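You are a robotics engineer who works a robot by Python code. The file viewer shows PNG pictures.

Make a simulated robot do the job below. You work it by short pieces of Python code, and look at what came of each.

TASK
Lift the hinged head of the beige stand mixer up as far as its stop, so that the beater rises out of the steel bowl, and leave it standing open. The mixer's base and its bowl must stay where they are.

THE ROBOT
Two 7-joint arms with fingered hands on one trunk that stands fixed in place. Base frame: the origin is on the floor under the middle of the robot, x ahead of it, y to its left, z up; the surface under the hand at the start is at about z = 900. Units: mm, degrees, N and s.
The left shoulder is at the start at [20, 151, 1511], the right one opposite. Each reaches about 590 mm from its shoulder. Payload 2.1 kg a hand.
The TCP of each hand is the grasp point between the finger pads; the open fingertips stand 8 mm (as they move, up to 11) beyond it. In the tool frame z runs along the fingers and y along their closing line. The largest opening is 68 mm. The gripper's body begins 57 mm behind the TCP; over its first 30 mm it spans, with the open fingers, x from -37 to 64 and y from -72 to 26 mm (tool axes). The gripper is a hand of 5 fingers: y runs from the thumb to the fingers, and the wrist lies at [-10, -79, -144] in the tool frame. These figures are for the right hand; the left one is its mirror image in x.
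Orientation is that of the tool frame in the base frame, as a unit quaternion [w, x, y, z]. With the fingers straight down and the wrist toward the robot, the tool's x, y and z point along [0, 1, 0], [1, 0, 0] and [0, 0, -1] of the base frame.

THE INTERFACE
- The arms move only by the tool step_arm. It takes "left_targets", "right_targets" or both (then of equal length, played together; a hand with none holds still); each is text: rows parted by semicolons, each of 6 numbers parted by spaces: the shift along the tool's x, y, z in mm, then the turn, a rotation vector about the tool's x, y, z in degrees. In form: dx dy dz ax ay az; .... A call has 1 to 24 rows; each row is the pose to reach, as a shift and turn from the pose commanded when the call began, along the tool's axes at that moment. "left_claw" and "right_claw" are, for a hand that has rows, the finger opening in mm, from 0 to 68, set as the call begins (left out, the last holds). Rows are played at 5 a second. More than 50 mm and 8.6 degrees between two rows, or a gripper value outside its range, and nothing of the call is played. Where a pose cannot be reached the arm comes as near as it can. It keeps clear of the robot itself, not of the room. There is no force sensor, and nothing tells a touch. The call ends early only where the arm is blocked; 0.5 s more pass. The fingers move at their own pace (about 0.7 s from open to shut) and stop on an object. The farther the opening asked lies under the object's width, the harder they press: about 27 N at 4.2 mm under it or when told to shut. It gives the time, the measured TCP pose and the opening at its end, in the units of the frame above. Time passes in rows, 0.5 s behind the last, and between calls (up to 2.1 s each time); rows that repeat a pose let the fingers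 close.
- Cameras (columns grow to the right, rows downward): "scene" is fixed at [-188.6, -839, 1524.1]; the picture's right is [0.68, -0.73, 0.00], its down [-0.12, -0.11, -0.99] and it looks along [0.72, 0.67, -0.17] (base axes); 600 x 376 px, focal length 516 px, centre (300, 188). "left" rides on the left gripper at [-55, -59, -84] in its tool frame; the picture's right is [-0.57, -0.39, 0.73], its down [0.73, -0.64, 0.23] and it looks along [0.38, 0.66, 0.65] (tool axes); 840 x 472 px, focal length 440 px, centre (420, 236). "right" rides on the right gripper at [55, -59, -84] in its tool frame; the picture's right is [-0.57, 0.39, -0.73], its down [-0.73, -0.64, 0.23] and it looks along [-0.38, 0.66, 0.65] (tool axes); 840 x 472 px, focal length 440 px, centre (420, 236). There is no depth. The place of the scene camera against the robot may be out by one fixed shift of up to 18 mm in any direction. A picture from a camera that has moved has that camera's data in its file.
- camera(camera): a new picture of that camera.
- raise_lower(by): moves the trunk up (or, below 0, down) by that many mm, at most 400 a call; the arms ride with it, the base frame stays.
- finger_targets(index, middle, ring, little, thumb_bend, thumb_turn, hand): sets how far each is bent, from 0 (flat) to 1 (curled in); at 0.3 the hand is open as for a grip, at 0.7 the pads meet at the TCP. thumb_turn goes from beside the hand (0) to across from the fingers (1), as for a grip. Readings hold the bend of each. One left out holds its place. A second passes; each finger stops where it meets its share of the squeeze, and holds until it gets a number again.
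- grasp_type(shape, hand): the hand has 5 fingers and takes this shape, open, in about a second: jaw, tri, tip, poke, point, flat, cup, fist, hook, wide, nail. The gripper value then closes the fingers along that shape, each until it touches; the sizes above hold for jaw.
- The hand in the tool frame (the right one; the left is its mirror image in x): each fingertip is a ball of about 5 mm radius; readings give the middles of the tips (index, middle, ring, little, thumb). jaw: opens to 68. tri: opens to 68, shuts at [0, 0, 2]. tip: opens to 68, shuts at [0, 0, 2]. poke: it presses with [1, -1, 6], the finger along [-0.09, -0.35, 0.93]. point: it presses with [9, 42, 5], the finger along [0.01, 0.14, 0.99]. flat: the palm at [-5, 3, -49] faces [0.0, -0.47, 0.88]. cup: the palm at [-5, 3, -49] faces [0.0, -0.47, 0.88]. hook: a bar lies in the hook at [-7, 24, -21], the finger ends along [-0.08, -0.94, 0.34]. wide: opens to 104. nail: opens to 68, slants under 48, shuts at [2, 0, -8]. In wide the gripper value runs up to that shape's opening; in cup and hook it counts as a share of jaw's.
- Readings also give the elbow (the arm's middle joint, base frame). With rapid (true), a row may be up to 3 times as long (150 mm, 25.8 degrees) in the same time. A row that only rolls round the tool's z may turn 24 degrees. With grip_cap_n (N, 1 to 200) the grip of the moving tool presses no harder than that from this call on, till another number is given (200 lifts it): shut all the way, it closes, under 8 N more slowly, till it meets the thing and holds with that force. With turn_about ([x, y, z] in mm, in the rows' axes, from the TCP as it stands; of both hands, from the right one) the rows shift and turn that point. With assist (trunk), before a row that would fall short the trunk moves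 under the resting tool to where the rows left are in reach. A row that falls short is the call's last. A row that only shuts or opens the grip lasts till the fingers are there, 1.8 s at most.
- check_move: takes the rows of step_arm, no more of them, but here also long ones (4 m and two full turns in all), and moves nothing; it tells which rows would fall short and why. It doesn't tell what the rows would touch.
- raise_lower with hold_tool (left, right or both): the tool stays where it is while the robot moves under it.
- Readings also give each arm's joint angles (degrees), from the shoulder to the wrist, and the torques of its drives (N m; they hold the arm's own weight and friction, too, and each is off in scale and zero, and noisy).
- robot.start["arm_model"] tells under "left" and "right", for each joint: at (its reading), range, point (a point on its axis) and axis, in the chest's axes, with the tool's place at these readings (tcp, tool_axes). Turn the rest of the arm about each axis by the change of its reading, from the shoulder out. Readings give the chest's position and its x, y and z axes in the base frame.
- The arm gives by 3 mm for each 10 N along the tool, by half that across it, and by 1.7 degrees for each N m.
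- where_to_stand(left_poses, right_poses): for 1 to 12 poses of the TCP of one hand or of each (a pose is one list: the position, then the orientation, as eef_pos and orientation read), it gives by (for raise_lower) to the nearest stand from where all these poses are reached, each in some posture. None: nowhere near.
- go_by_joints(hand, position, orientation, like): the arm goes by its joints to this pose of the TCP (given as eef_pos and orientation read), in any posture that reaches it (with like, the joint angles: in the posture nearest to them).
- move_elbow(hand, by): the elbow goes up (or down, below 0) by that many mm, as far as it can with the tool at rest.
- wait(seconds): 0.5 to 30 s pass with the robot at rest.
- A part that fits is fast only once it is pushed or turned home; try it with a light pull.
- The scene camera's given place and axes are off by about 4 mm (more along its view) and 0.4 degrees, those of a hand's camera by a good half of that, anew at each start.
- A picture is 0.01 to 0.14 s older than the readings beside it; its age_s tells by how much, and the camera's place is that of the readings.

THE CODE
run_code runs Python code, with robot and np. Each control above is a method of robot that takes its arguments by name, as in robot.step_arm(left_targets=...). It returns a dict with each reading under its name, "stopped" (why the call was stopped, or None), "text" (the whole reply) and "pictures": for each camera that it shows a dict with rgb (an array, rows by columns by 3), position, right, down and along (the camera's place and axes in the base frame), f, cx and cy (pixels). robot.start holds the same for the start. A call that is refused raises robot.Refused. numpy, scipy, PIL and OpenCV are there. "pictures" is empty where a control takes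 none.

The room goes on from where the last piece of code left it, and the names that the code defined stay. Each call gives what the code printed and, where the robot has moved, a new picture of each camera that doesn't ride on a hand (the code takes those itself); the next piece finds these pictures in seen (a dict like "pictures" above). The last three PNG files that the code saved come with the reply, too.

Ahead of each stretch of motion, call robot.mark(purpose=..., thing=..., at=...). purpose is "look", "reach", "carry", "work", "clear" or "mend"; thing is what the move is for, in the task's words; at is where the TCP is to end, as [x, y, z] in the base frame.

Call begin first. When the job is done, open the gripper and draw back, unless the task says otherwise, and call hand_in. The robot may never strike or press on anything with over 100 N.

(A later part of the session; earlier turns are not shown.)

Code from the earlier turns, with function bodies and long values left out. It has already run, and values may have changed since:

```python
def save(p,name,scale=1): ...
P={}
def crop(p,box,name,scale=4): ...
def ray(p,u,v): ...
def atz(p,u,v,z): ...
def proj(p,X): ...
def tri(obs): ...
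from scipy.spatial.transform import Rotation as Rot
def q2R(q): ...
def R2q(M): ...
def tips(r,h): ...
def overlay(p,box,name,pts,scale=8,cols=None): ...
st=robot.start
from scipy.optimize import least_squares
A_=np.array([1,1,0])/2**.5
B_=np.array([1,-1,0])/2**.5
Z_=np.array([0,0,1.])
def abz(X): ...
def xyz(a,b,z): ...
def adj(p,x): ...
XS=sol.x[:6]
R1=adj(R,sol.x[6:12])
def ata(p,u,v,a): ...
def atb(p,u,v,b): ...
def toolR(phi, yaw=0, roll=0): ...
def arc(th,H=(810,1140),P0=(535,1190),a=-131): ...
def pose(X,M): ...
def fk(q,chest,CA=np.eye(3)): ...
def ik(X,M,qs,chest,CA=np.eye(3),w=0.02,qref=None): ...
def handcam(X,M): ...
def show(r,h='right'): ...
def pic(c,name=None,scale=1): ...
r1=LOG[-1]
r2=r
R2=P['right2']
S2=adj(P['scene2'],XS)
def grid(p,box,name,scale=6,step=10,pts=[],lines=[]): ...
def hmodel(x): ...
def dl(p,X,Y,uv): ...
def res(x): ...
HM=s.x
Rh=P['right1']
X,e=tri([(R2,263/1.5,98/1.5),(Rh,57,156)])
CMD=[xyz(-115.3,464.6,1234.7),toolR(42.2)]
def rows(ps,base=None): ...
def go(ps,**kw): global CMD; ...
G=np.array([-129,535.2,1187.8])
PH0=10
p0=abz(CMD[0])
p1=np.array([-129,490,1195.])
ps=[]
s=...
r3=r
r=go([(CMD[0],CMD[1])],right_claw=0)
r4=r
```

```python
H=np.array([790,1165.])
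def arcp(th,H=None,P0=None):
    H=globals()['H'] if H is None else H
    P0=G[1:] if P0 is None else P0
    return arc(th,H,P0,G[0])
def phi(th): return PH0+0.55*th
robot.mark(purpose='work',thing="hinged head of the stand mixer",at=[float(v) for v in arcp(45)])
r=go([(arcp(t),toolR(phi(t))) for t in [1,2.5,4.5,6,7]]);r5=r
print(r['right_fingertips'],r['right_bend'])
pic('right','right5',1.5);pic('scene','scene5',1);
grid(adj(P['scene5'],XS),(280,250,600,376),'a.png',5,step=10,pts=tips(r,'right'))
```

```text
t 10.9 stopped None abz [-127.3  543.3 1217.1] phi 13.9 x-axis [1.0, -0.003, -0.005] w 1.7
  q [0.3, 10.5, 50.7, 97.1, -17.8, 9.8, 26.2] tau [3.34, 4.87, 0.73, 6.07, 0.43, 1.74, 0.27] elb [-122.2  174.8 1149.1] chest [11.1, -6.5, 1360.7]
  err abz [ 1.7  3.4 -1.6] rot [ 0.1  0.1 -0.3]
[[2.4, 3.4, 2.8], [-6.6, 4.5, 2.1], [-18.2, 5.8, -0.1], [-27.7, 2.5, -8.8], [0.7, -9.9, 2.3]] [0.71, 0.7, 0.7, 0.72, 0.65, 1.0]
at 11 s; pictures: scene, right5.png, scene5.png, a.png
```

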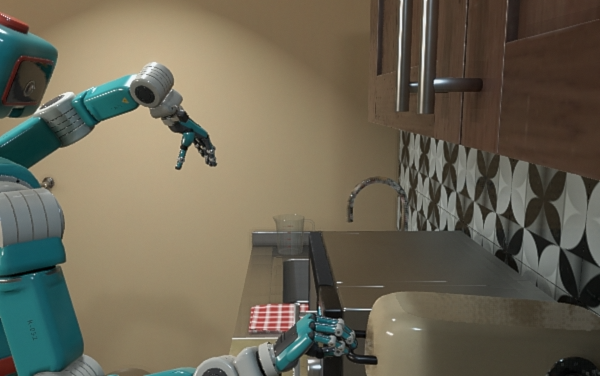

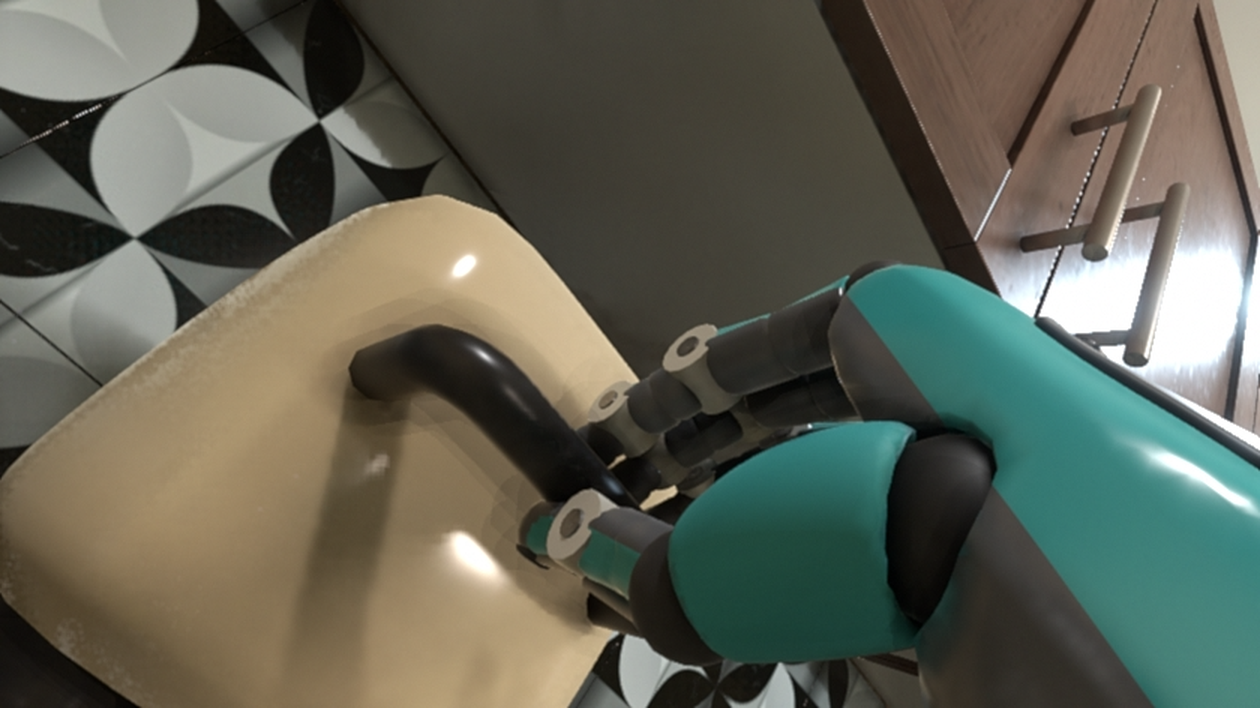

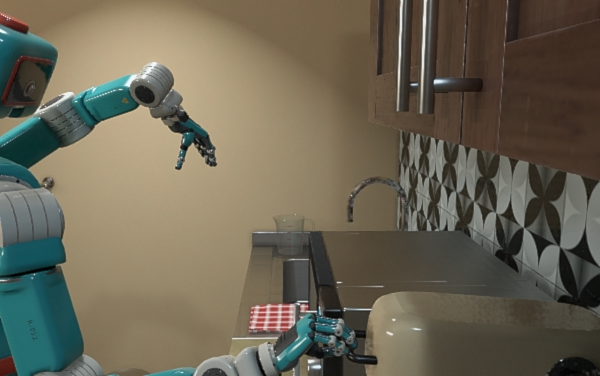

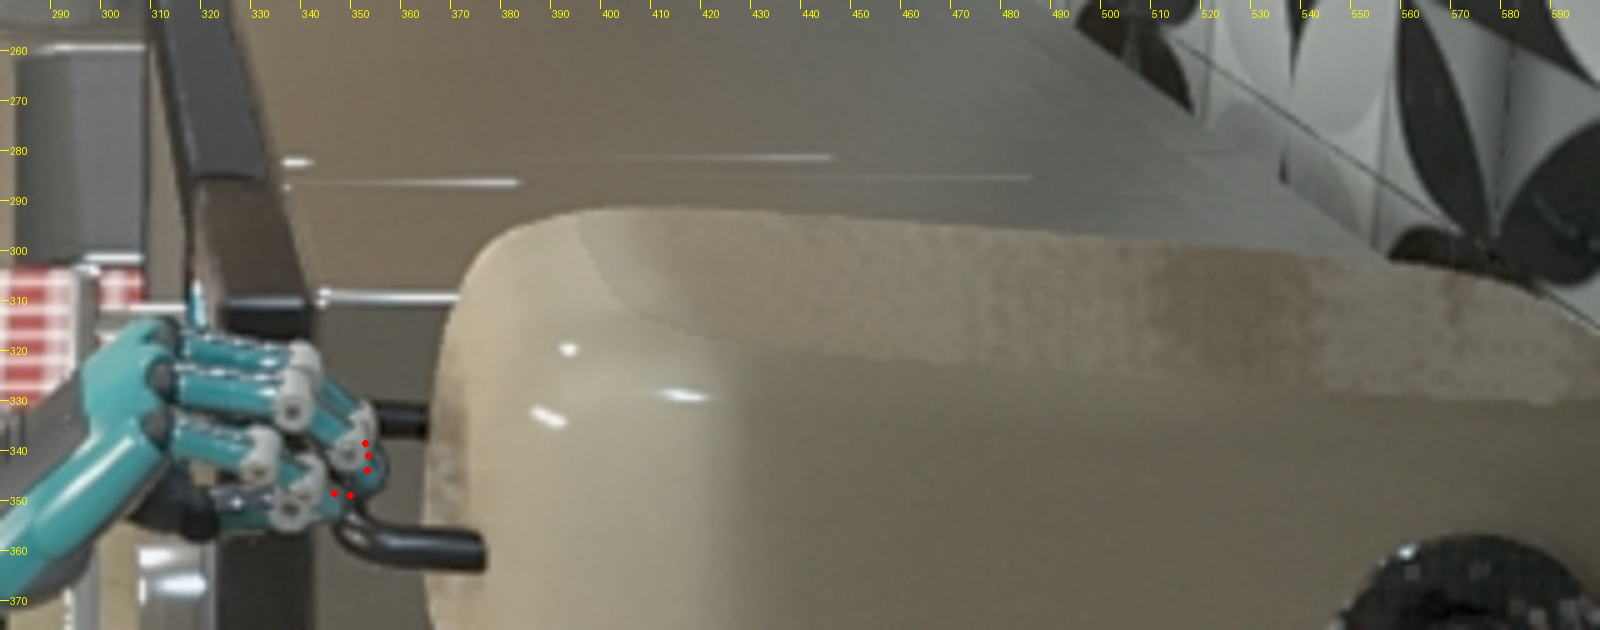

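```python
import cv2
from scipy.ndimage import map_coordinates,gaussian_filter
def avg_scene(n=4):
    ps=[robot.camera(camera='scene')['pictures']['scene'] for i in range(n)]
    p=dict(ps[0]);p['rgb']=np.mean([q['rgb'] for q in ps],0);return p
P['scene5']=avg_scene()
P['sceneA']=dict(P['scene2']);P['sceneA']['rgb']=np.mean([P['scene%d'%i]['rgb'] for i in range(5)],0)
def edge(p,uv,n,L=5):
    im=np.asarray(p['rgb'],float);ts=np.arange(-L,L+.01,0.25);n=np.array(n,float)
    pr=np.stack([map_coordinates(im[...,c],[uv[1]-.5+ts*n[1],uv[0]-.5+ts*n[0]],order=1,mode='nearest') for c in range(3)],1)
    g=np.linalg.norm(np.gradient(gaussian_filter(pr,(2,0)),axis=0),axis=1);i=np.argmax(g)
    sl=slice(max(0,i-4),i+5);t=(ts[sl]*g[sl]**2).sum()/(g[sl]**2).sum()
    return np.array(uv)+t*n
def topline(p,A,B,n=20,L=4):
    A=np.array(A,float);B=np.array(B,float);d=(B-A)/np.linalg.norm(B-A)
    return np.array([edge(p,A+(B-A)*s,(-d[1],d[0]),L) for s in np.linspace(0,1,n)])
for k,A,B in [('sceneA',(430,303.5),(540,302.7)),('scene5',(435,292.5),(545,300.5))]:
    E=topline(P[k],A,B);Q=np.array([ata(adj(P[k],XS),*e,-92) for e in E]);c=np.polyfit(Q[:,1]-700,Q[:,2],1)
    print(k,np.degrees(np.arctan(-c[0])),c[1],np.std(np.polyval(c,Q[:,1]-700)-Q[:,2]))
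grid(adj(P['sceneA'],XS),(520,340,600,376),'a.png',14,step=5)
grid(adj(P['scene5'],XS),(520,340,600,376),'b.png',14,step=5)
grid(P['right5'],(220,200,440,420),'c.png',4,step=10)
```

```text
sceneA 0.37940078199269706 1250.6108787952962 0.2902362254952359
scene5 5.582315134326267 1262.2157231417345 0.5731766970305368
at 11 s; pictures: a.png, b.png, c.png
```

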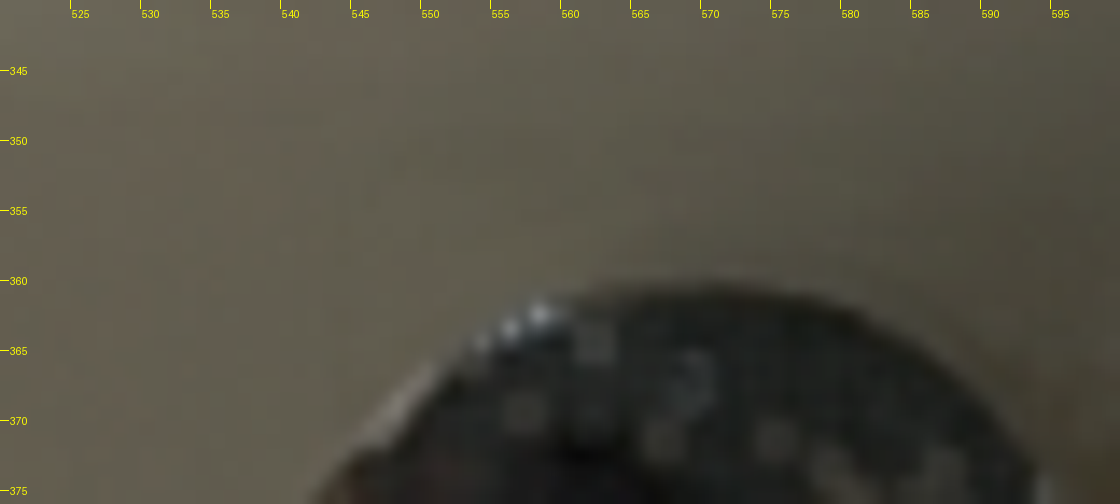

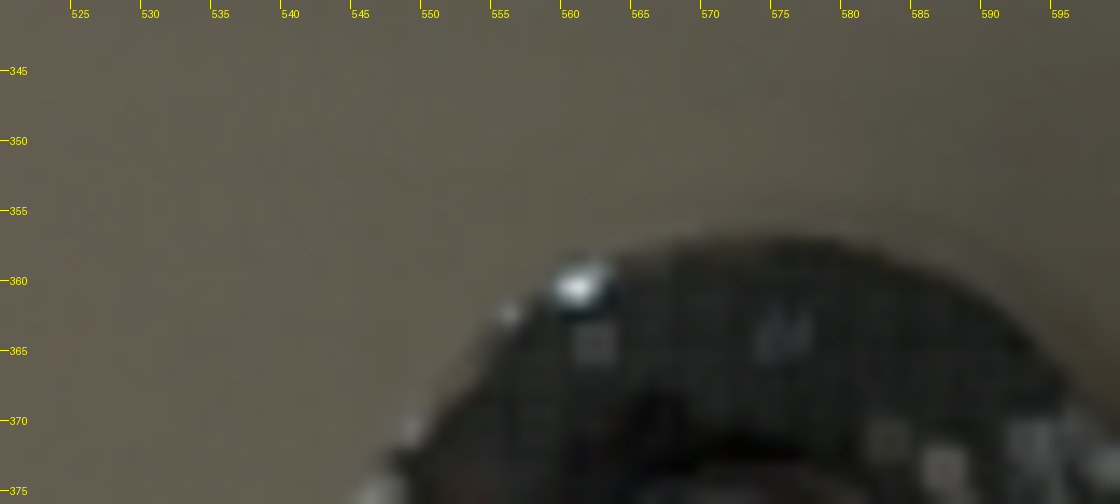

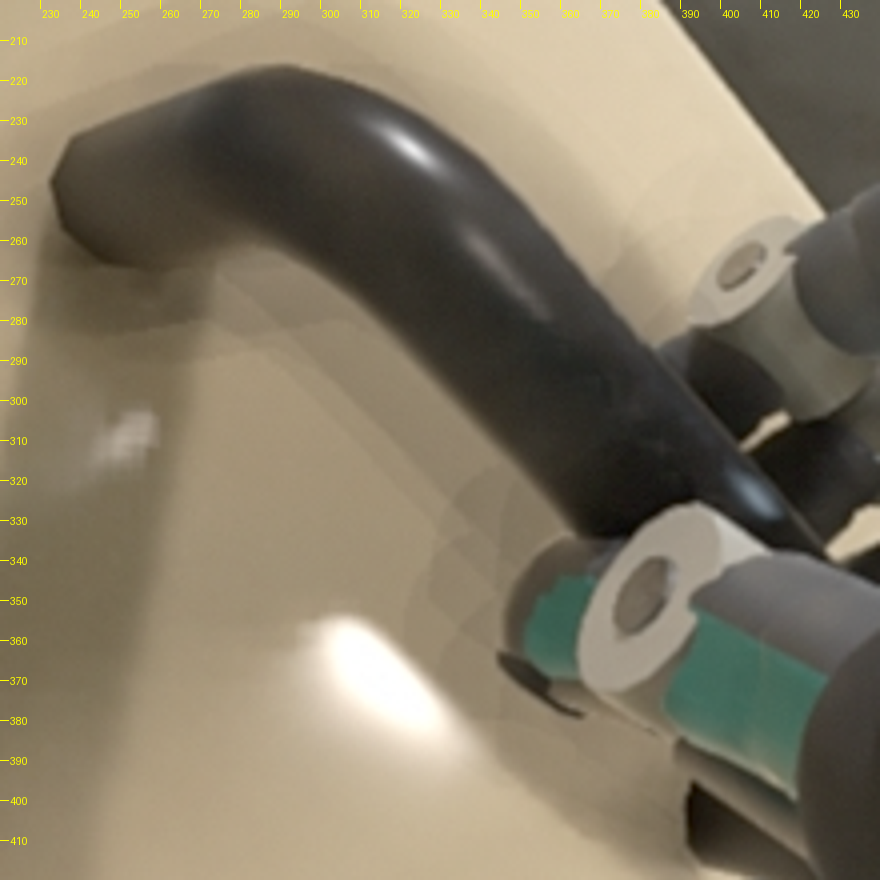

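```python
def rot2(p,Hh,th):
    d=np.array(p,float)-Hh;t=np.radians(th);return np.array([Hh[0]+d[0]*np.cos(t)+d[1]*np.sin(t),Hh[1]-d[0]*np.sin(t)+d[1]*np.cos(t)])
def hinge(p,q,th):
    s=least_squares(lambda h:rot2(p,h,th)-q,[800,1100]);return s.x
Sx=adj(P['sceneA'],XS)
for n,a,p,q in [('dial',-197,(570,367),(576,363.7)),('dialtop',-197,(571,360.5),(576,356.8)),('post',-165,(370,378.6),(377,360.3))]:
    p=ata(Sx,*p,a)[1:];q=ata(Sx,*q,a)[1:];print(n,p,q,q-p,hinge(p,q,5.2))
# bar from fingertips
for r in [r4,r5]:
    t=tips(r,'right');print(abz((t[0]+t[1])/4+t[4]/2))
# force estimate from the joint torques
def jac(r):
    q=np.array(r['right_joint angles']);c=np.array(r['chest position']);C=np.array(r['chest axes']).T
    x,m,J=fk(q,c,C);Jv=[];Jw=[]
    for i in range(7):
        dq=q.copy();dq[i]+=0.01;x2,m2,_=fk(dq,c,C);Jv.append((x2-x)/np.radians(0.01)/1000);Jw.append(Rot.from_matrix(m2@m.T).as_rotvec()/np.radians(0.01))
    return np.array(Jv),np.array(Jw),x,m,J
def gravreg(r):
    q=np.array(r['right_joint angles']);c=np.array(r['chest position']);C=np.array(r['chest axes']).T
    def hs(q):
        x,m,J=fk(q,c,C);return np.array([J[3][2],J[5][2],x[2]])/1000
    out=[]
    for i in range(7):
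        dq=q.copy();dq[i]+=0.01;out.append((hs(dq)-hs(q))/np.radians(0.01))
    return np.array(out)
free=[st,r1,r2,r3]
Am=np.vstack([gravreg(r) for r in free]);bm=np.concatenate([r['right_joint torques'] for r in free])
GW=np.linalg.lstsq(Am,bm,rcond=None)[0];print(GW,np.round((Am@GW-bm).reshape(-1,7),2).tolist())
def force(r):
    Jv,Jw,*_=jac(r);t=np.array(r['right_joint torques'])-gravreg(r)@GW
    W=np.array([1,1,1.5,1.5,3,3,3])[:,None]
    A=np.vstack([np.hstack([Jv,Jw])*W,np.hstack([np.zeros((3,3)),np.eye(3)*2])]);s=np.linalg.lstsq(A,np.r_[t*W[:,0],0,0,0],rcond=None)[0]
    return abz(s[:3])
for r in free+[r4,r5]: print(force(r))
```

```text
dial [ 781.5 1217. ] [ 788.  1220.9] [6.5 3.9] [ 827.4 1147.5]
dialtop [ 782.  1224.8] [ 787.3 1229.2] [5.3 4.4] [ 832.6 1168.7]
post [ 562.1 1188.7] [ 569.8 1211.7] [ 7.8 23.1] [ 820.1 1114.6]
[-129.3  538.3 1188.7]
[-128.1  544.9 1213.6]
[16.8  7.6  2. ] [[-0.13, 0.17, 0.18, -0.07, 0.02, -0.03, -0.02], [0.23, -0.34, -0.03, -0.13, -0.06, 0.05, 0.04], [-0.22, 0.35, 0.02, -0.2, -0.06, 0.06, -0.02], [-0.16, -0.23, 0.14, 0.31, 0.0, -0.01, 0.02]]
[ 0.2  0.2 -0.6]
[ 0.1 -0.5  0.3]
[ 0.1 -1.6  0.2]
[ 0.1  1.7 -0.4]
[ 1.  -2.5 -1.7]
[ 0.6 -8.9  8.9]
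at 11 s; pictures: none, as the robot has not moved
```

```python
H=np.array([821,1125.])
def phi(th): return 13.85+0.55*(th-6)
ps=[(arcp(t),toolR(phi(t))) for t in [7.5,10,13,16,19,22,24,25]]
print(robot.check_move(right_targets=rows(ps))['text'])
r=go(ps);r6=r
print(r['right_fingertips'],r['right_bend'],'F',force(r))
t=tips(r,'right');print(abz((t[0]+t[1])/4+t[4]/2))
pic('right','right6',1.5);P['scene6']=avg_scene()
grid(adj(P['scene6'],XS),(300,176,600,376),'a.png',5,step=10,pts=tips(r,'right'))
```

```text
every row is in reach
right fingertips at the last pose, as now bent (base frame): [[330.0, -507.0, 1305.0], [323.0, -515.0, 1306.0], [313.0, -522.0, 1308.0], [300.0, -522.0, 1309.0], [324.0, -506.0, 1293.0]]
t 12.8 stopped None abz [-129.   588.6 1303.8] phi 23.9 x-axis [1.0, 0.004, -0.004] w 2.4
  q [2.8, 36.7, 41.4, 100.6, -6.4, -25.0, 30.9] tau [4.16, 7.41, 3.1, 3.34, -0.14, 1.04, 0.24] elb [-174.6  241.8 1197.7] chest [10.1, -2.9, 1360.9]
  err abz [0.  0.1 1.1] rot [-0.4 -0.3 -0.1]
[[4.4, 1.4, 1.2], [-7.9, 1.9, 1.8], [-18.2, 5.8, -0.1], [-28.2, 3.8, -7.7], [-0.3, -8.3, 1.3]] [0.72, 0.71, 0.7, 0.71, 0.65, 1.0] F [-2.   1.1  6.5]
[-130.   588.5 1300.2]
at 13 s; pictures: scene, right6.png, a.png
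```

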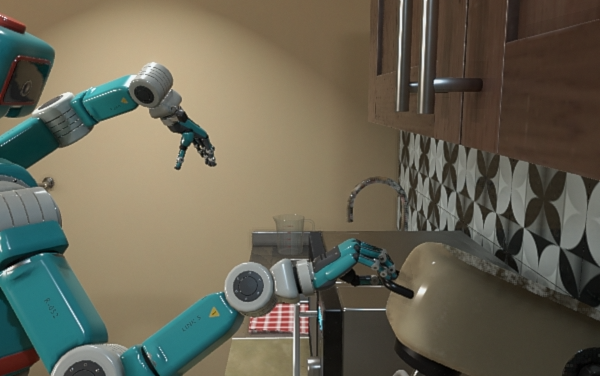

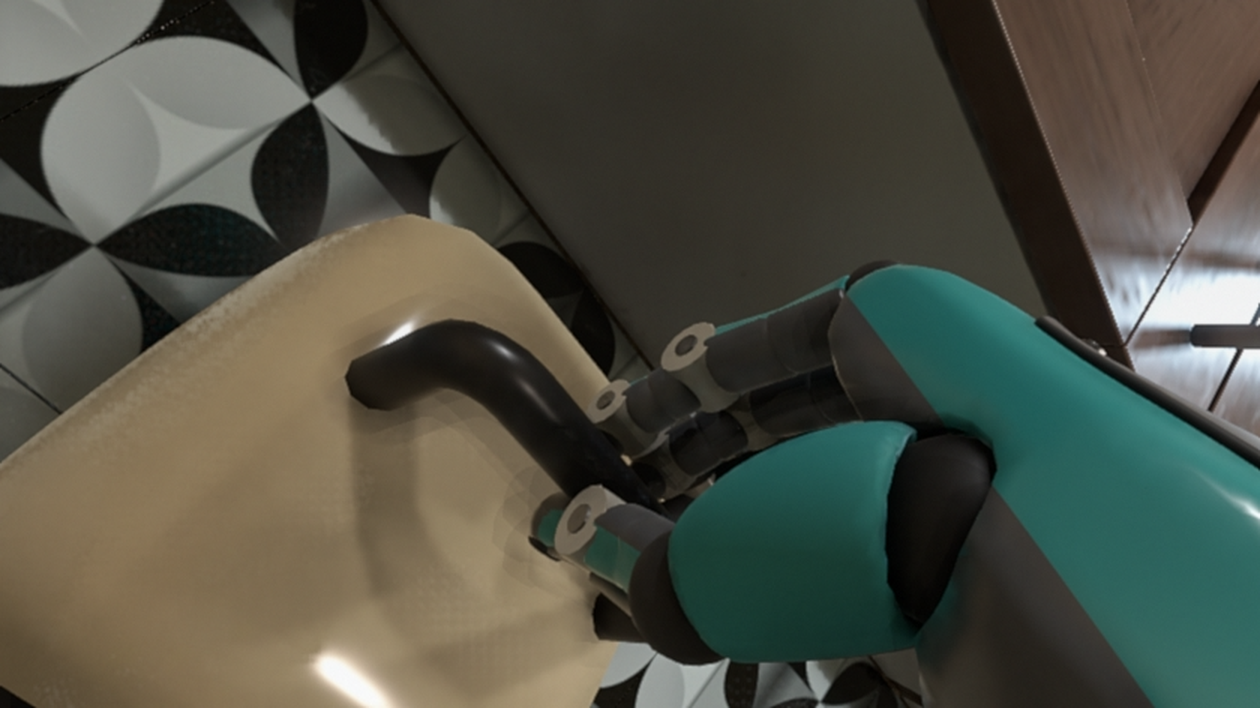

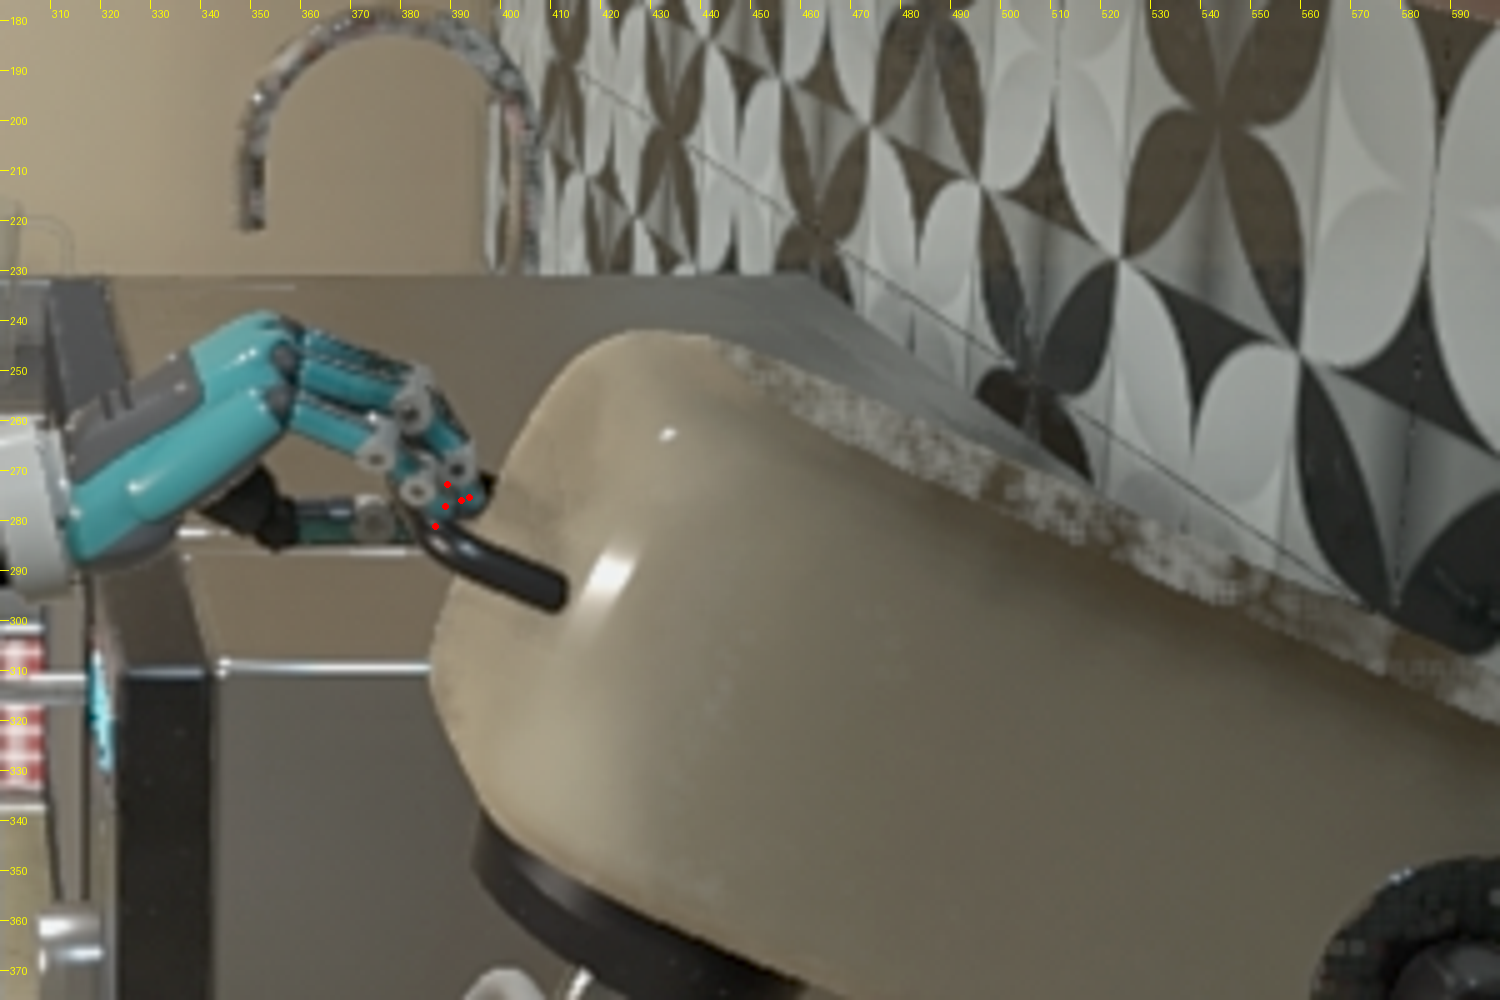

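```python
p=adj(P['scene6'],XS)
E=topline(p,(452,247.5),(555,291),n=25,L=3);Q=np.array([ata(p,*e,-97) for e in E]);c=np.polyfit(Q[:,1]-700,Q[:,2],1)
print(np.degrees(np.arctan(-c[0])),c[1],np.round(np.polyval(c,Q[:,1]-700)-Q[:,2],1))
for th in [23.5,24.5,25.5]:
  for n,a,p0_,q in [('post',-165,(370,378.6),(412.3,294.8))]:
    p0_=ata(Sx,*p0_,a)[1:];q=ata(Sx,*q,a)[1:];print(th,n,p0_,q,hinge(p0_,q,th))
grid(p,(360,255,430,315),'a.png',14,step=5,pts=tips(r6,'right'))
grid(p,(540,330,600,376),'b.png',14,step=5)
```

```text
23.649480829303457 1316.9599224455528 [ 3.4 -1.8 -1.1 -1.5  1.7 -0.6 -1.4  2.7  2.7 -1.9 -1.3 -1.2  0.9 -1.1
 -1.3 -3.1  0.6 -1.2  3.   3.  -1.1  2.7 -1.1 -0.5 -0.5]
23.5 post [ 562.1 1188.7] [ 608.8 1292. ] [ 833.8 1128. ]
24.5 post [ 562.1 1188.7] [ 608.8 1292. ] [ 823.3 1132.7]
25.5 post [ 562.1 1188.7] [ 608.8 1292. ] [ 813.7 1137.1]
at 13 s; pictures: a.png, b.png
```

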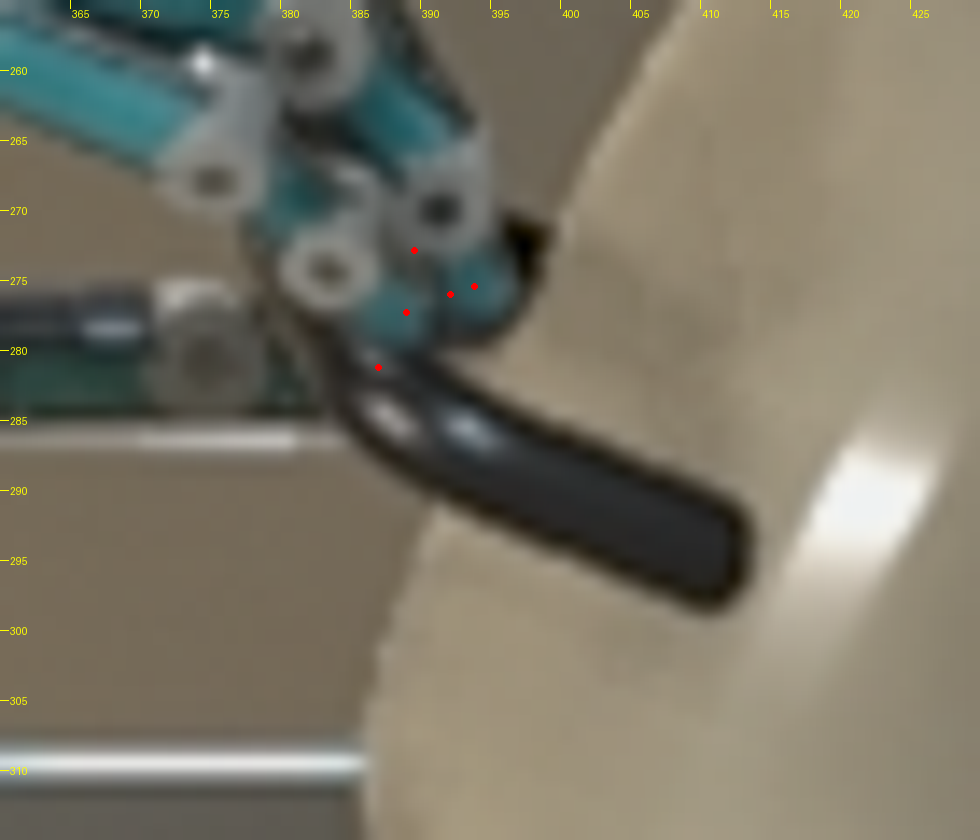

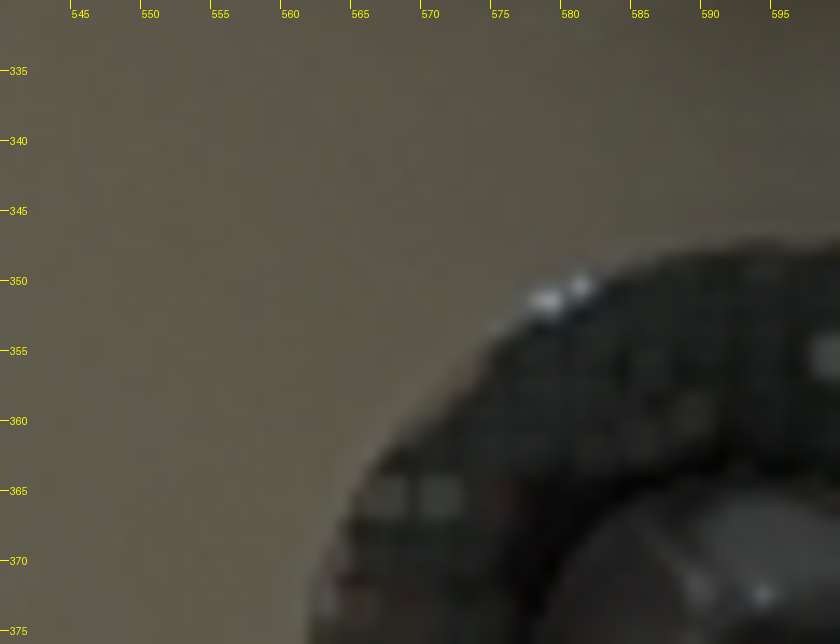

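```python
for ad in [-190,-197]:
    d=[ata(Sx,*uv,ad)[1:]-[0,36] for uv in [(571,360.5),(576,356.8),(595,347.2)]]
    po=[ata(Sx,*uv,-165)[1:] for uv in [(370,378.6),(377,360.3),(412.3,294.8)]]
    def res(x):
        h=x[:2];return np.r_[rot2(d[0],h,x[2])-d[1],rot2(d[0],h,x[3])-d[2],rot2(po[0],h,x[2])-po[1],rot2(po[0],h,x[3])-po[2]]
    s=least_squares(res,[820,1125,5,24]);print(ad,d,s.x,res(s.x))
H2=np.array([826,1130.])
Pc=abz(CMD[0])[1:]
for thm in [40,45,48,50,53]:
    ps=[(xyz(G[0],*rot2(Pc,H2,t-24)),toolR(24.3+0.55*(t-24))) for t in np.linspace(28,thm,8)]
    print(thm,abz(ps[-1][0]),robot.check_move(right_targets=rows(ps))['text'].split('right fingertips')[0])
```

```text
-190 [array([ 786.2, 1185. ]), array([ 791.6, 1189.4]), array([ 812.4, 1200.7])] [ 837.5 1127.2    5.    23.2] [-0.2 -0.2  0.7 -0.2 -1.4  0.5 -0.4  0.1]
-197 [array([ 782. , 1188.8]), array([ 787.3, 1193.2]), array([ 807.8, 1204.3])] [ 831.3 1131.8    5.1   23.8] [-0.  -0.2  1.3 -0.5 -1.7  0.6 -1.   0.3]
40 [-129.   645.3 1361.5] every row is in reach

45 [-129.   666.2 1376.3] every row is in reach

48 [-129.   679.3 1384.4] every row is in reach

50 [-129.   688.3 1389.3] every row is in reach

53 [-129.   702.  1396.2] every row is in reach
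at 13 s; pictures: scene
```

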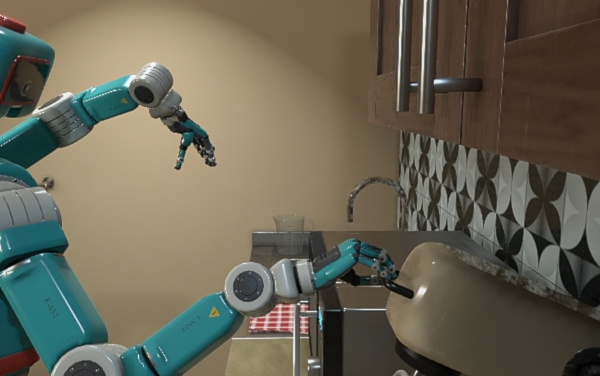

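```python
H=np.array([832,1129.]);TH6=23.6;P6=abz(CMD[0])[1:].copy()
def tp(t,dr=0):
    q=rot2(P6,H,t-TH6);u=(q-H)/np.linalg.norm(q-H)
    return (xyz(G[0],*(q+dr*u)),toolR(24.3+0.6*(t-TH6)))
def patch(p,th,dr=0,a=-165,box=(546,574,1178,1199)):
    p=adj(p,XS);bb,zz=np.meshgrid(np.arange(box[0],box[1],.7),np.arange(box[2],box[3],.7))
    t=np.radians(th);db=bb-H[0]-dr;dz=zz-H[1]
    b=H[0]+db*np.cos(t)+dz*np.sin(t);z=H[1]-db*np.sin(t)+dz*np.cos(t)
    X=a*A_+b[...,None]*B_+z[...,None]*Z_-p['position'];w=X@p['along']
    u=300+p['f']*(X@p['right'])/w;v=188+p['f']*(X@p['down'])/w
    return map_coordinates(np.asarray(p['rgb'],float).mean(2),[v-.5,u-.5],order=1,mode='nearest')
REF=patch(P['scene6'],TH6)
def ncc(a,b): a=a-a.mean();b=b-b.mean();return (a*b).sum()/np.sqrt((a*a).sum()*(b*b).sum())
def headang(p,lo,hi):
    best=max((ncc(patch(p,t,d),REF),t,d) for t in np.arange(lo,hi,.4) for d in np.arange(-6,6.1,2))
    best=max((ncc(patch(p,t,d),REF),t,d) for t in best[1]+np.arange(-.4,.41,.1) for d in best[2]+np.arange(-2,2.1,.5))
    return best
print(headang(P['scene5'],2,9))
def status(r,t):
    F=force(r);q=abz(r['right_eef_pos'])[1:];u=(q-H)/np.linalg.norm(q-H);tn=np.array([u[1],-u[0]])
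    e=q-abz(CMD[0])[1:];p=pic('scene');c,th,d=headang(p,t-8,t+8)
    print('  >> cmd %.1f head %.1f (ncc %.2f, dr %.1f) Ft %.1f Fr %.1f Fa %.1f lag %.1f rad %.1f'%(t,th,c,d,F[1:]@tn,F[1:]@u,F[0],-e@tn,e@u),r['right_bend'])
    return F[1:]@tn,th,p
robot.mark(purpose='work',thing="hinged head of the stand mixer",at=[float(v) for v in tp(45)[0]])
r=go([tp(t) for t in [25,27.5,30,32,33]]);Ft,th,p=status(r,33);TC=33
while TC<41 and Ft<12 and th>TC-1.2 and not r['stopped']:
    r=go([tp(TC+1),tp(TC+2)]);TC+=2;Ft,th,p=status(r,TC)
pic('right','right7',1.5);P['scene7']=p
grid(adj(p,XS),(300,146,600,376),'a.png',4,step=10,pts=tips(r,'right'))
```

```text
(np.float64(0.8479425649293462), np.float64(4.899999999999999), np.float64(0.0))
t 14.3 stopped None abz [-128.7  619.7 1341.8] phi 29.9 x-axis [1.0, 0.002, -0.008] w 1.6
  q [10.2, 52.4, 33.1, 91.7, 2.1, -35.0, 32.8] tau [4.68, 7.42, 3.48, 3.39, -0.28, 1.09, 0.4] elb [-187.7  280.4 1242.7] chest [8.0, -4.1, 1361.8]
  err abz [ 0.3 -0.4  1.7] rot [-0.  -0.3 -0.3]
  >> cmd 33.0 head 32.9 (ncc 0.88, dr 0.5) Ft 0.6 Fr 7.2 Fa -1.1 lag -0.9 rad 1.5 [0.72, 0.71, 0.7, 0.69, 0.65, 1.0]
t 15.2 stopped None abz [-128.6  628.8 1349.3] phi 30.8 x-axis [1.0, 0.003, -0.01] w 1.7
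  q [13.7, 55.7, 29.7, 88.0, 4.2, -35.5, 32.7] tau [5.53, 7.36, 2.82, 3.0, -0.16, 1.12, 0.43] elb [-188.8  285.1 1254.5] chest [8.2, -5.0, 1361.8]
  err abz [0.4 1.1 1.9] rot [-0.3 -0.5 -0.4]
  >> cmd 35.0 head 35.2 (ncc 0.89, dr 1.0) Ft 6.0 Fr 2.6 Fa 1.3 lag -2.1 rad 0.6 [0.72, 0.71, 0.7, 0.7, 0.65, 1.0]
t 16.2 stopped None abz [-127.8  635.7 1356.4] phi 32.3 x-axis [1.0, -0.003, -0.011] w 1.6
  q [17.7, 58.9, 25.6, 84.1, 6.7, -36.0, 32.5] tau [4.91, 7.55, 2.75, 3.1, -0.01, 1.19, 0.42] elb [-189.2  293.2 1267.6] chest [7.9, -4.3, 1361.6]
  err abz [1.2 0.3 2. ] rot [-0.1 -0.2 -0.6]
  >> cmd 37.0 head 37.2 (ncc 0.89, dr 1.0) Ft 4.1 Fr 3.7 Fa 1.6 lag -1.5 rad 1.3 [0.72, 0.71, 0.7, 0.71, 0.65, 1.0]
t 17.1 stopped None abz [-128.1  643.9 1362.4] phi 33.1 x-axis [1.0, -0.005, -0.016] w 1.0
  q [21.7, 62.0, 21.3, 80.3, 9.7, -35.8, 31.9] tau [5.31, 7.94, 3.68, 3.2, -0.19, 1.13, 0.43] elb [-189.6  300.8 1280. ] chest [9.6, -4.5, 1361.0]
  err abz [0.9 0.5 1.3] rot [-0.4 -0.2 -0.9]
  >> cmd 39.0 head 39.3 (ncc 0.89, dr 1.0) Ft 1.1 Fr 7.0 Fa -0.4 lag -1.2 rad 0.7 [0.72, 0.71, 0.71, 0.7, 0.65, 1.0]
t 18.1 stopped None abz [-127.4  652.1 1370.4] phi 34.6 x-axis [1.0, -0.003, -0.011] w 1.5
  q [28.2, 63.9, 15.3, 76.5, 11.5, -36.6, 31.3] tau [6.04, 7.4, 3.08, 4.09, 0.05, 1.51, 0.49] elb [-188.2  307.5 1293. ] chest [8.6, -7.2, 1361.8]
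  err abz [1.6 0.5 2.8] rot [-0.2 -0.2 -0.6]
  >> cmd 41.0 head 41.2 (ncc 0.87, dr 1.0) Ft 2.3 Fr 7.5 Fa 2.9 lag -2.1 rad 2.0 [0.72, 0.71, 0.71, 0.7, 0.65, 1.0]
at 18 s; pictures: scene, right7.png, a.png
```

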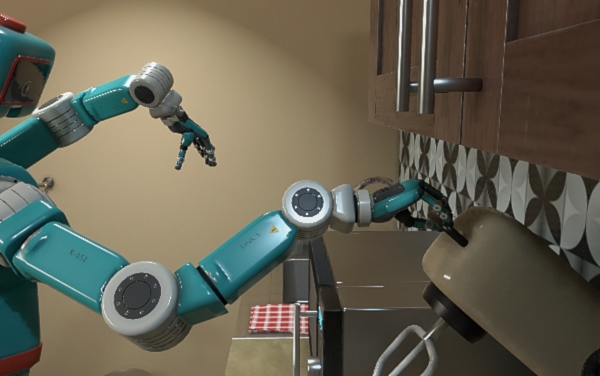

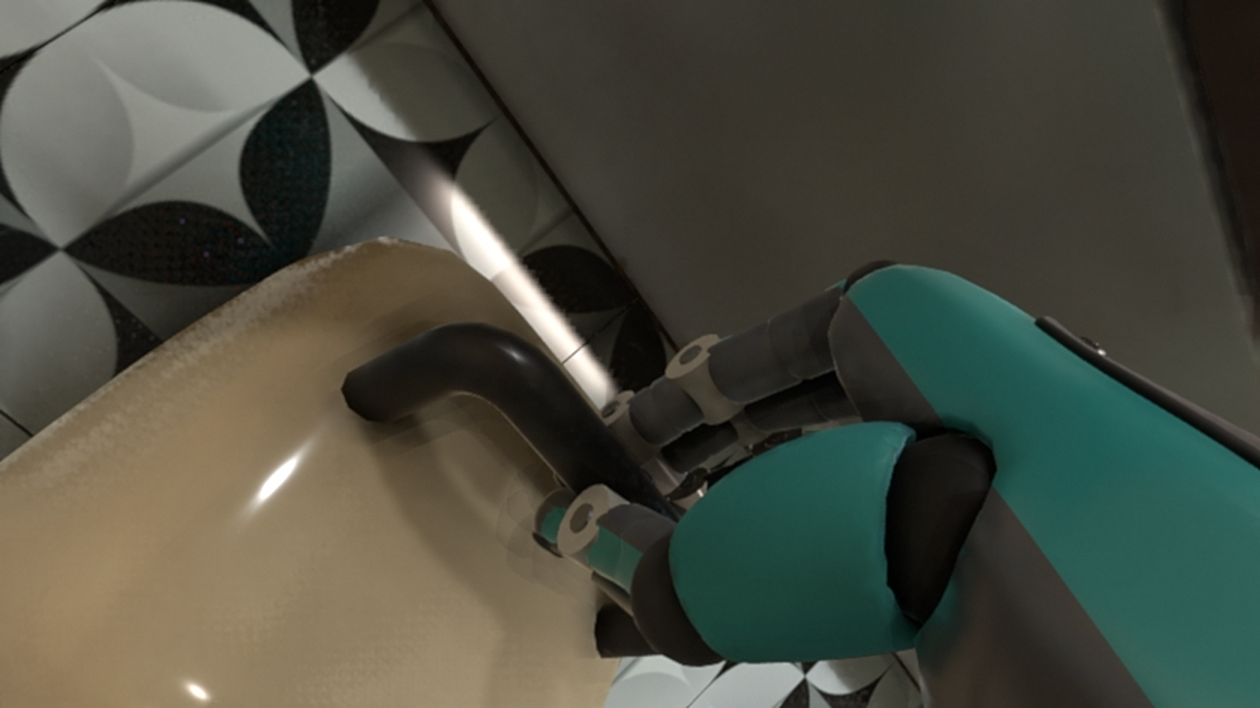

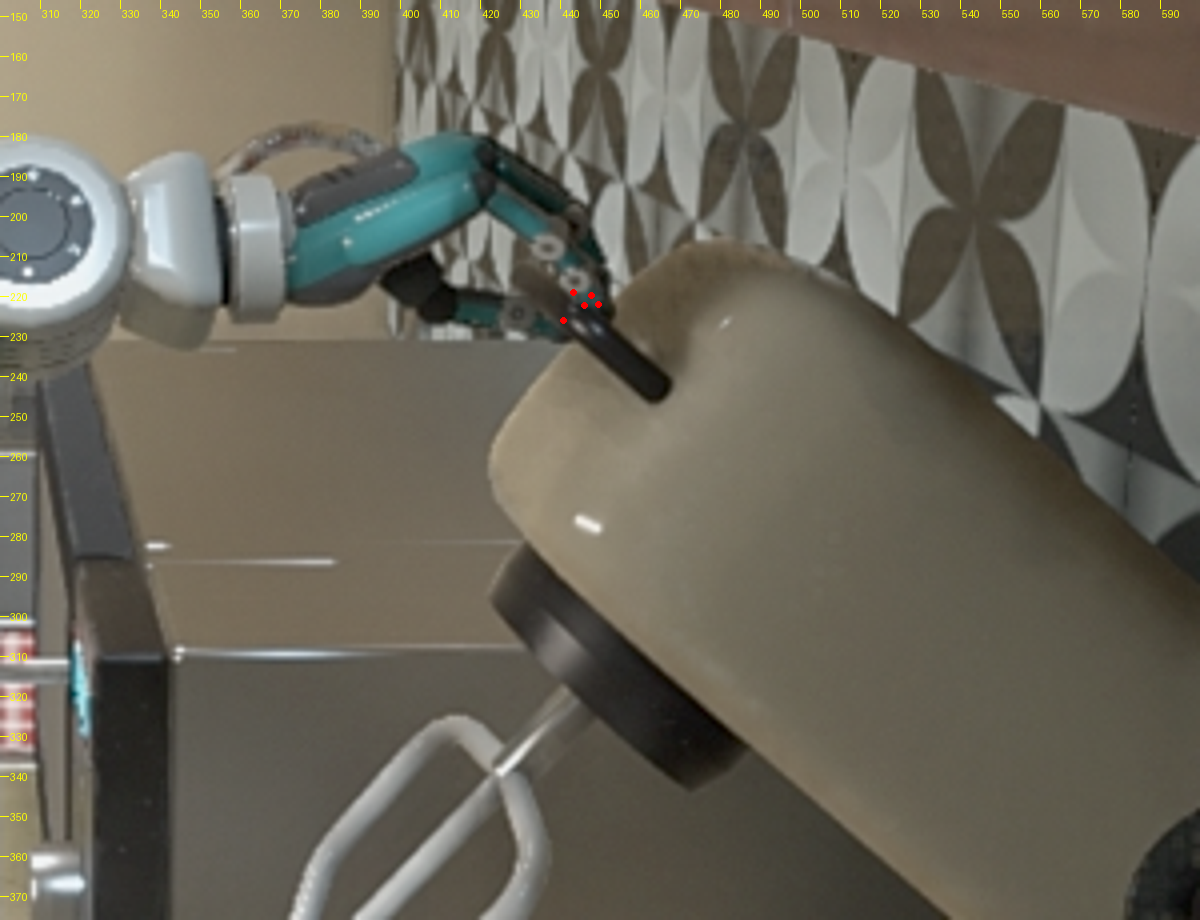

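```python
def tp(t,dr=-1.5):
    q=rot2(P6,H,t-TH6);u=(q-H)/np.linalg.norm(q-H)
    return (xyz(G[0]+0.5,*(q+dr*u)),toolR(min(34.75+0.3*(t-41),37)))
for tm in [51,53,55,57]:
    print(tm,robot.check_move(right_targets=rows([tp(t) for t in np.arange(43,tm+.1,2)]))['text'].split('right fingertips')[0])
while TC<51 and Ft<11 and th>TC-1.0 and not r['stopped']:
    r=go([tp(TC+1),tp(TC+2)]);TC+=2;Ft,th,p=status(r,TC)
pic('right','right8',1.5);P['scene8']=p
grid(adj(p,XS),(300,146,600,376),'a.png',4,step=10,pts=tips(r,'right'))
```

```text
51 every row is in reach

53 every row is in reach

55 right hand would fall short: row 7 (row 7: the arm is stretched; short by 12.0 mm and 0.0 degrees; no clear posture reaches the last pose from here; with assist the robot looks for a place from which the rows are in reach)

57 right hand would fall short: row 7, 8 (row 7: the arm is stretched; short by 12.0 mm and 0.0 degrees; no clear posture reaches the last pose from here; with assist the robot looks for a place from which the rows are in reach)

t 18.9 stopped None abz [-127.8  661.6 1376.1] phi 35.1 x-axis [1.0, -0.005, -0.011] w 1.3
  q [36.4, 64.9, 8.4, 70.7, 13.5, -35.0, 29.1] tau [5.4, 6.19, 2.68, 3.88, 0.35, 1.39, 0.51] elb [-180.4  316.6 1302.1] chest [6.6, -5.4, 1362.3]
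  err abz [0.7 0.7 3.6] rot [-0.2 -0.1 -0.7]
  >> cmd 43.0 head 43.2 (ncc 0.86, dr 1.0) Ft -0.1 Fr 6.8 Fa 3.1 lag -2.6 rad 2.6 [0.72, 0.71, 0.71, 0.7, 0.65, 1.0]
t 19.7 stopped None abz [-129.   669.8 1381. ] phi 35.5 x-axis [1.0, -0.0, -0.013] w 1.8
  q [44.0, 64.9, 3.0, 65.4, 15.1, -33.9, 26.1] tau [5.16, 5.56, 2.63, 3.32, 0.18, 1.08, 0.43] elb [-176.9  320.5 1313.6] chest [9.3, -5.5, 1361.0]
  err abz [-0.5  0.3  2.7] rot [-0.4 -0.4 -0.6]
  >> cmd 45.0 head 45.0 (ncc 0.86, dr 1.0) Ft -1.5 Fr 6.0 Fa 1.4 lag -1.7 rad 2.1 [0.72, 0.71, 0.71, 0.7, 0.65, 1.0]
t 20.8 stopped None abz [-126.7  680.1 1386.3] phi 36.3 x-axis [1.0, -0.003, -0.011] w 2.6
  q [54.1, 63.9, -3.3, 57.9, 18.2, -32.2, 20.3] tau [5.71, 4.28, 2.5, 3.59, 0.2, 1.14, 0.42] elb [-162.4  327.2 1324.2] chest [9.5, -5.4, 1361.4]
  err abz [1.8 1.8 2.5] rot [-0.3 -0.2 -0.6]
  >> cmd 47.0 head 47.1 (ncc 0.86, dr 1.5) Ft -1.0 Fr 6.2 Fa 1.7 lag -2.8 rad 1.2 [0.72, 0.73, 0.71, 0.7, 0.65, 1.0]
t 21.7 stopped None abz [-128.1  691.  1390.1] phi 36.9 x-axis [1.0, -0.007, -0.009] w 1.4
  q [63.6, 62.2, -8.2, 50.1, 21.0, -30.1, 13.7] tau [5.92, 3.59, 2.3, 3.83, 0.07, 1.14, 0.38] elb [-148.4  331.1 1335.3] chest [9.3, -6.4, 1362.8]
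  err abz [0.4 3.7 1.1] rot [-0.1  0.  -0.7]
  >> cmd 49.0 head 49.3 (ncc 0.86, dr 1.5) Ft -2.4 Fr 7.0 Fa 1.0 lag -3.8 rad -0.8 [0.73, 0.73, 0.72, 0.69, 0.66, 1.0]
t 22.6 stopped None abz [-128.   696.9 1393.9] phi 36.9 x-axis [1.0, -0.003, -0.007] w 2.5
  q [73.4, 59.5, -12.4, 39.5, 23.2, -25.9, 6.3] tau [10.11, 3.6, 2.66, 5.56, -0.11, 2.79, 0.27] elb [-137.   339.6 1348.8] chest [7.1, -3.3, 1361.8]
  err abz [ 0.5  0.5 -0. ] rot [-0.1 -0.1 -0.4]
  >> cmd 51.0 head 50.0 (ncc 0.83, dr 1.5) Ft 16.4 Fr 8.0 Fa -0.9 lag -0.4 rad -0.2 [0.74, 0.74, 0.73, 0.71, 0.65, 1.0]
at 23 s; pictures: scene, right8.png, a.png
```

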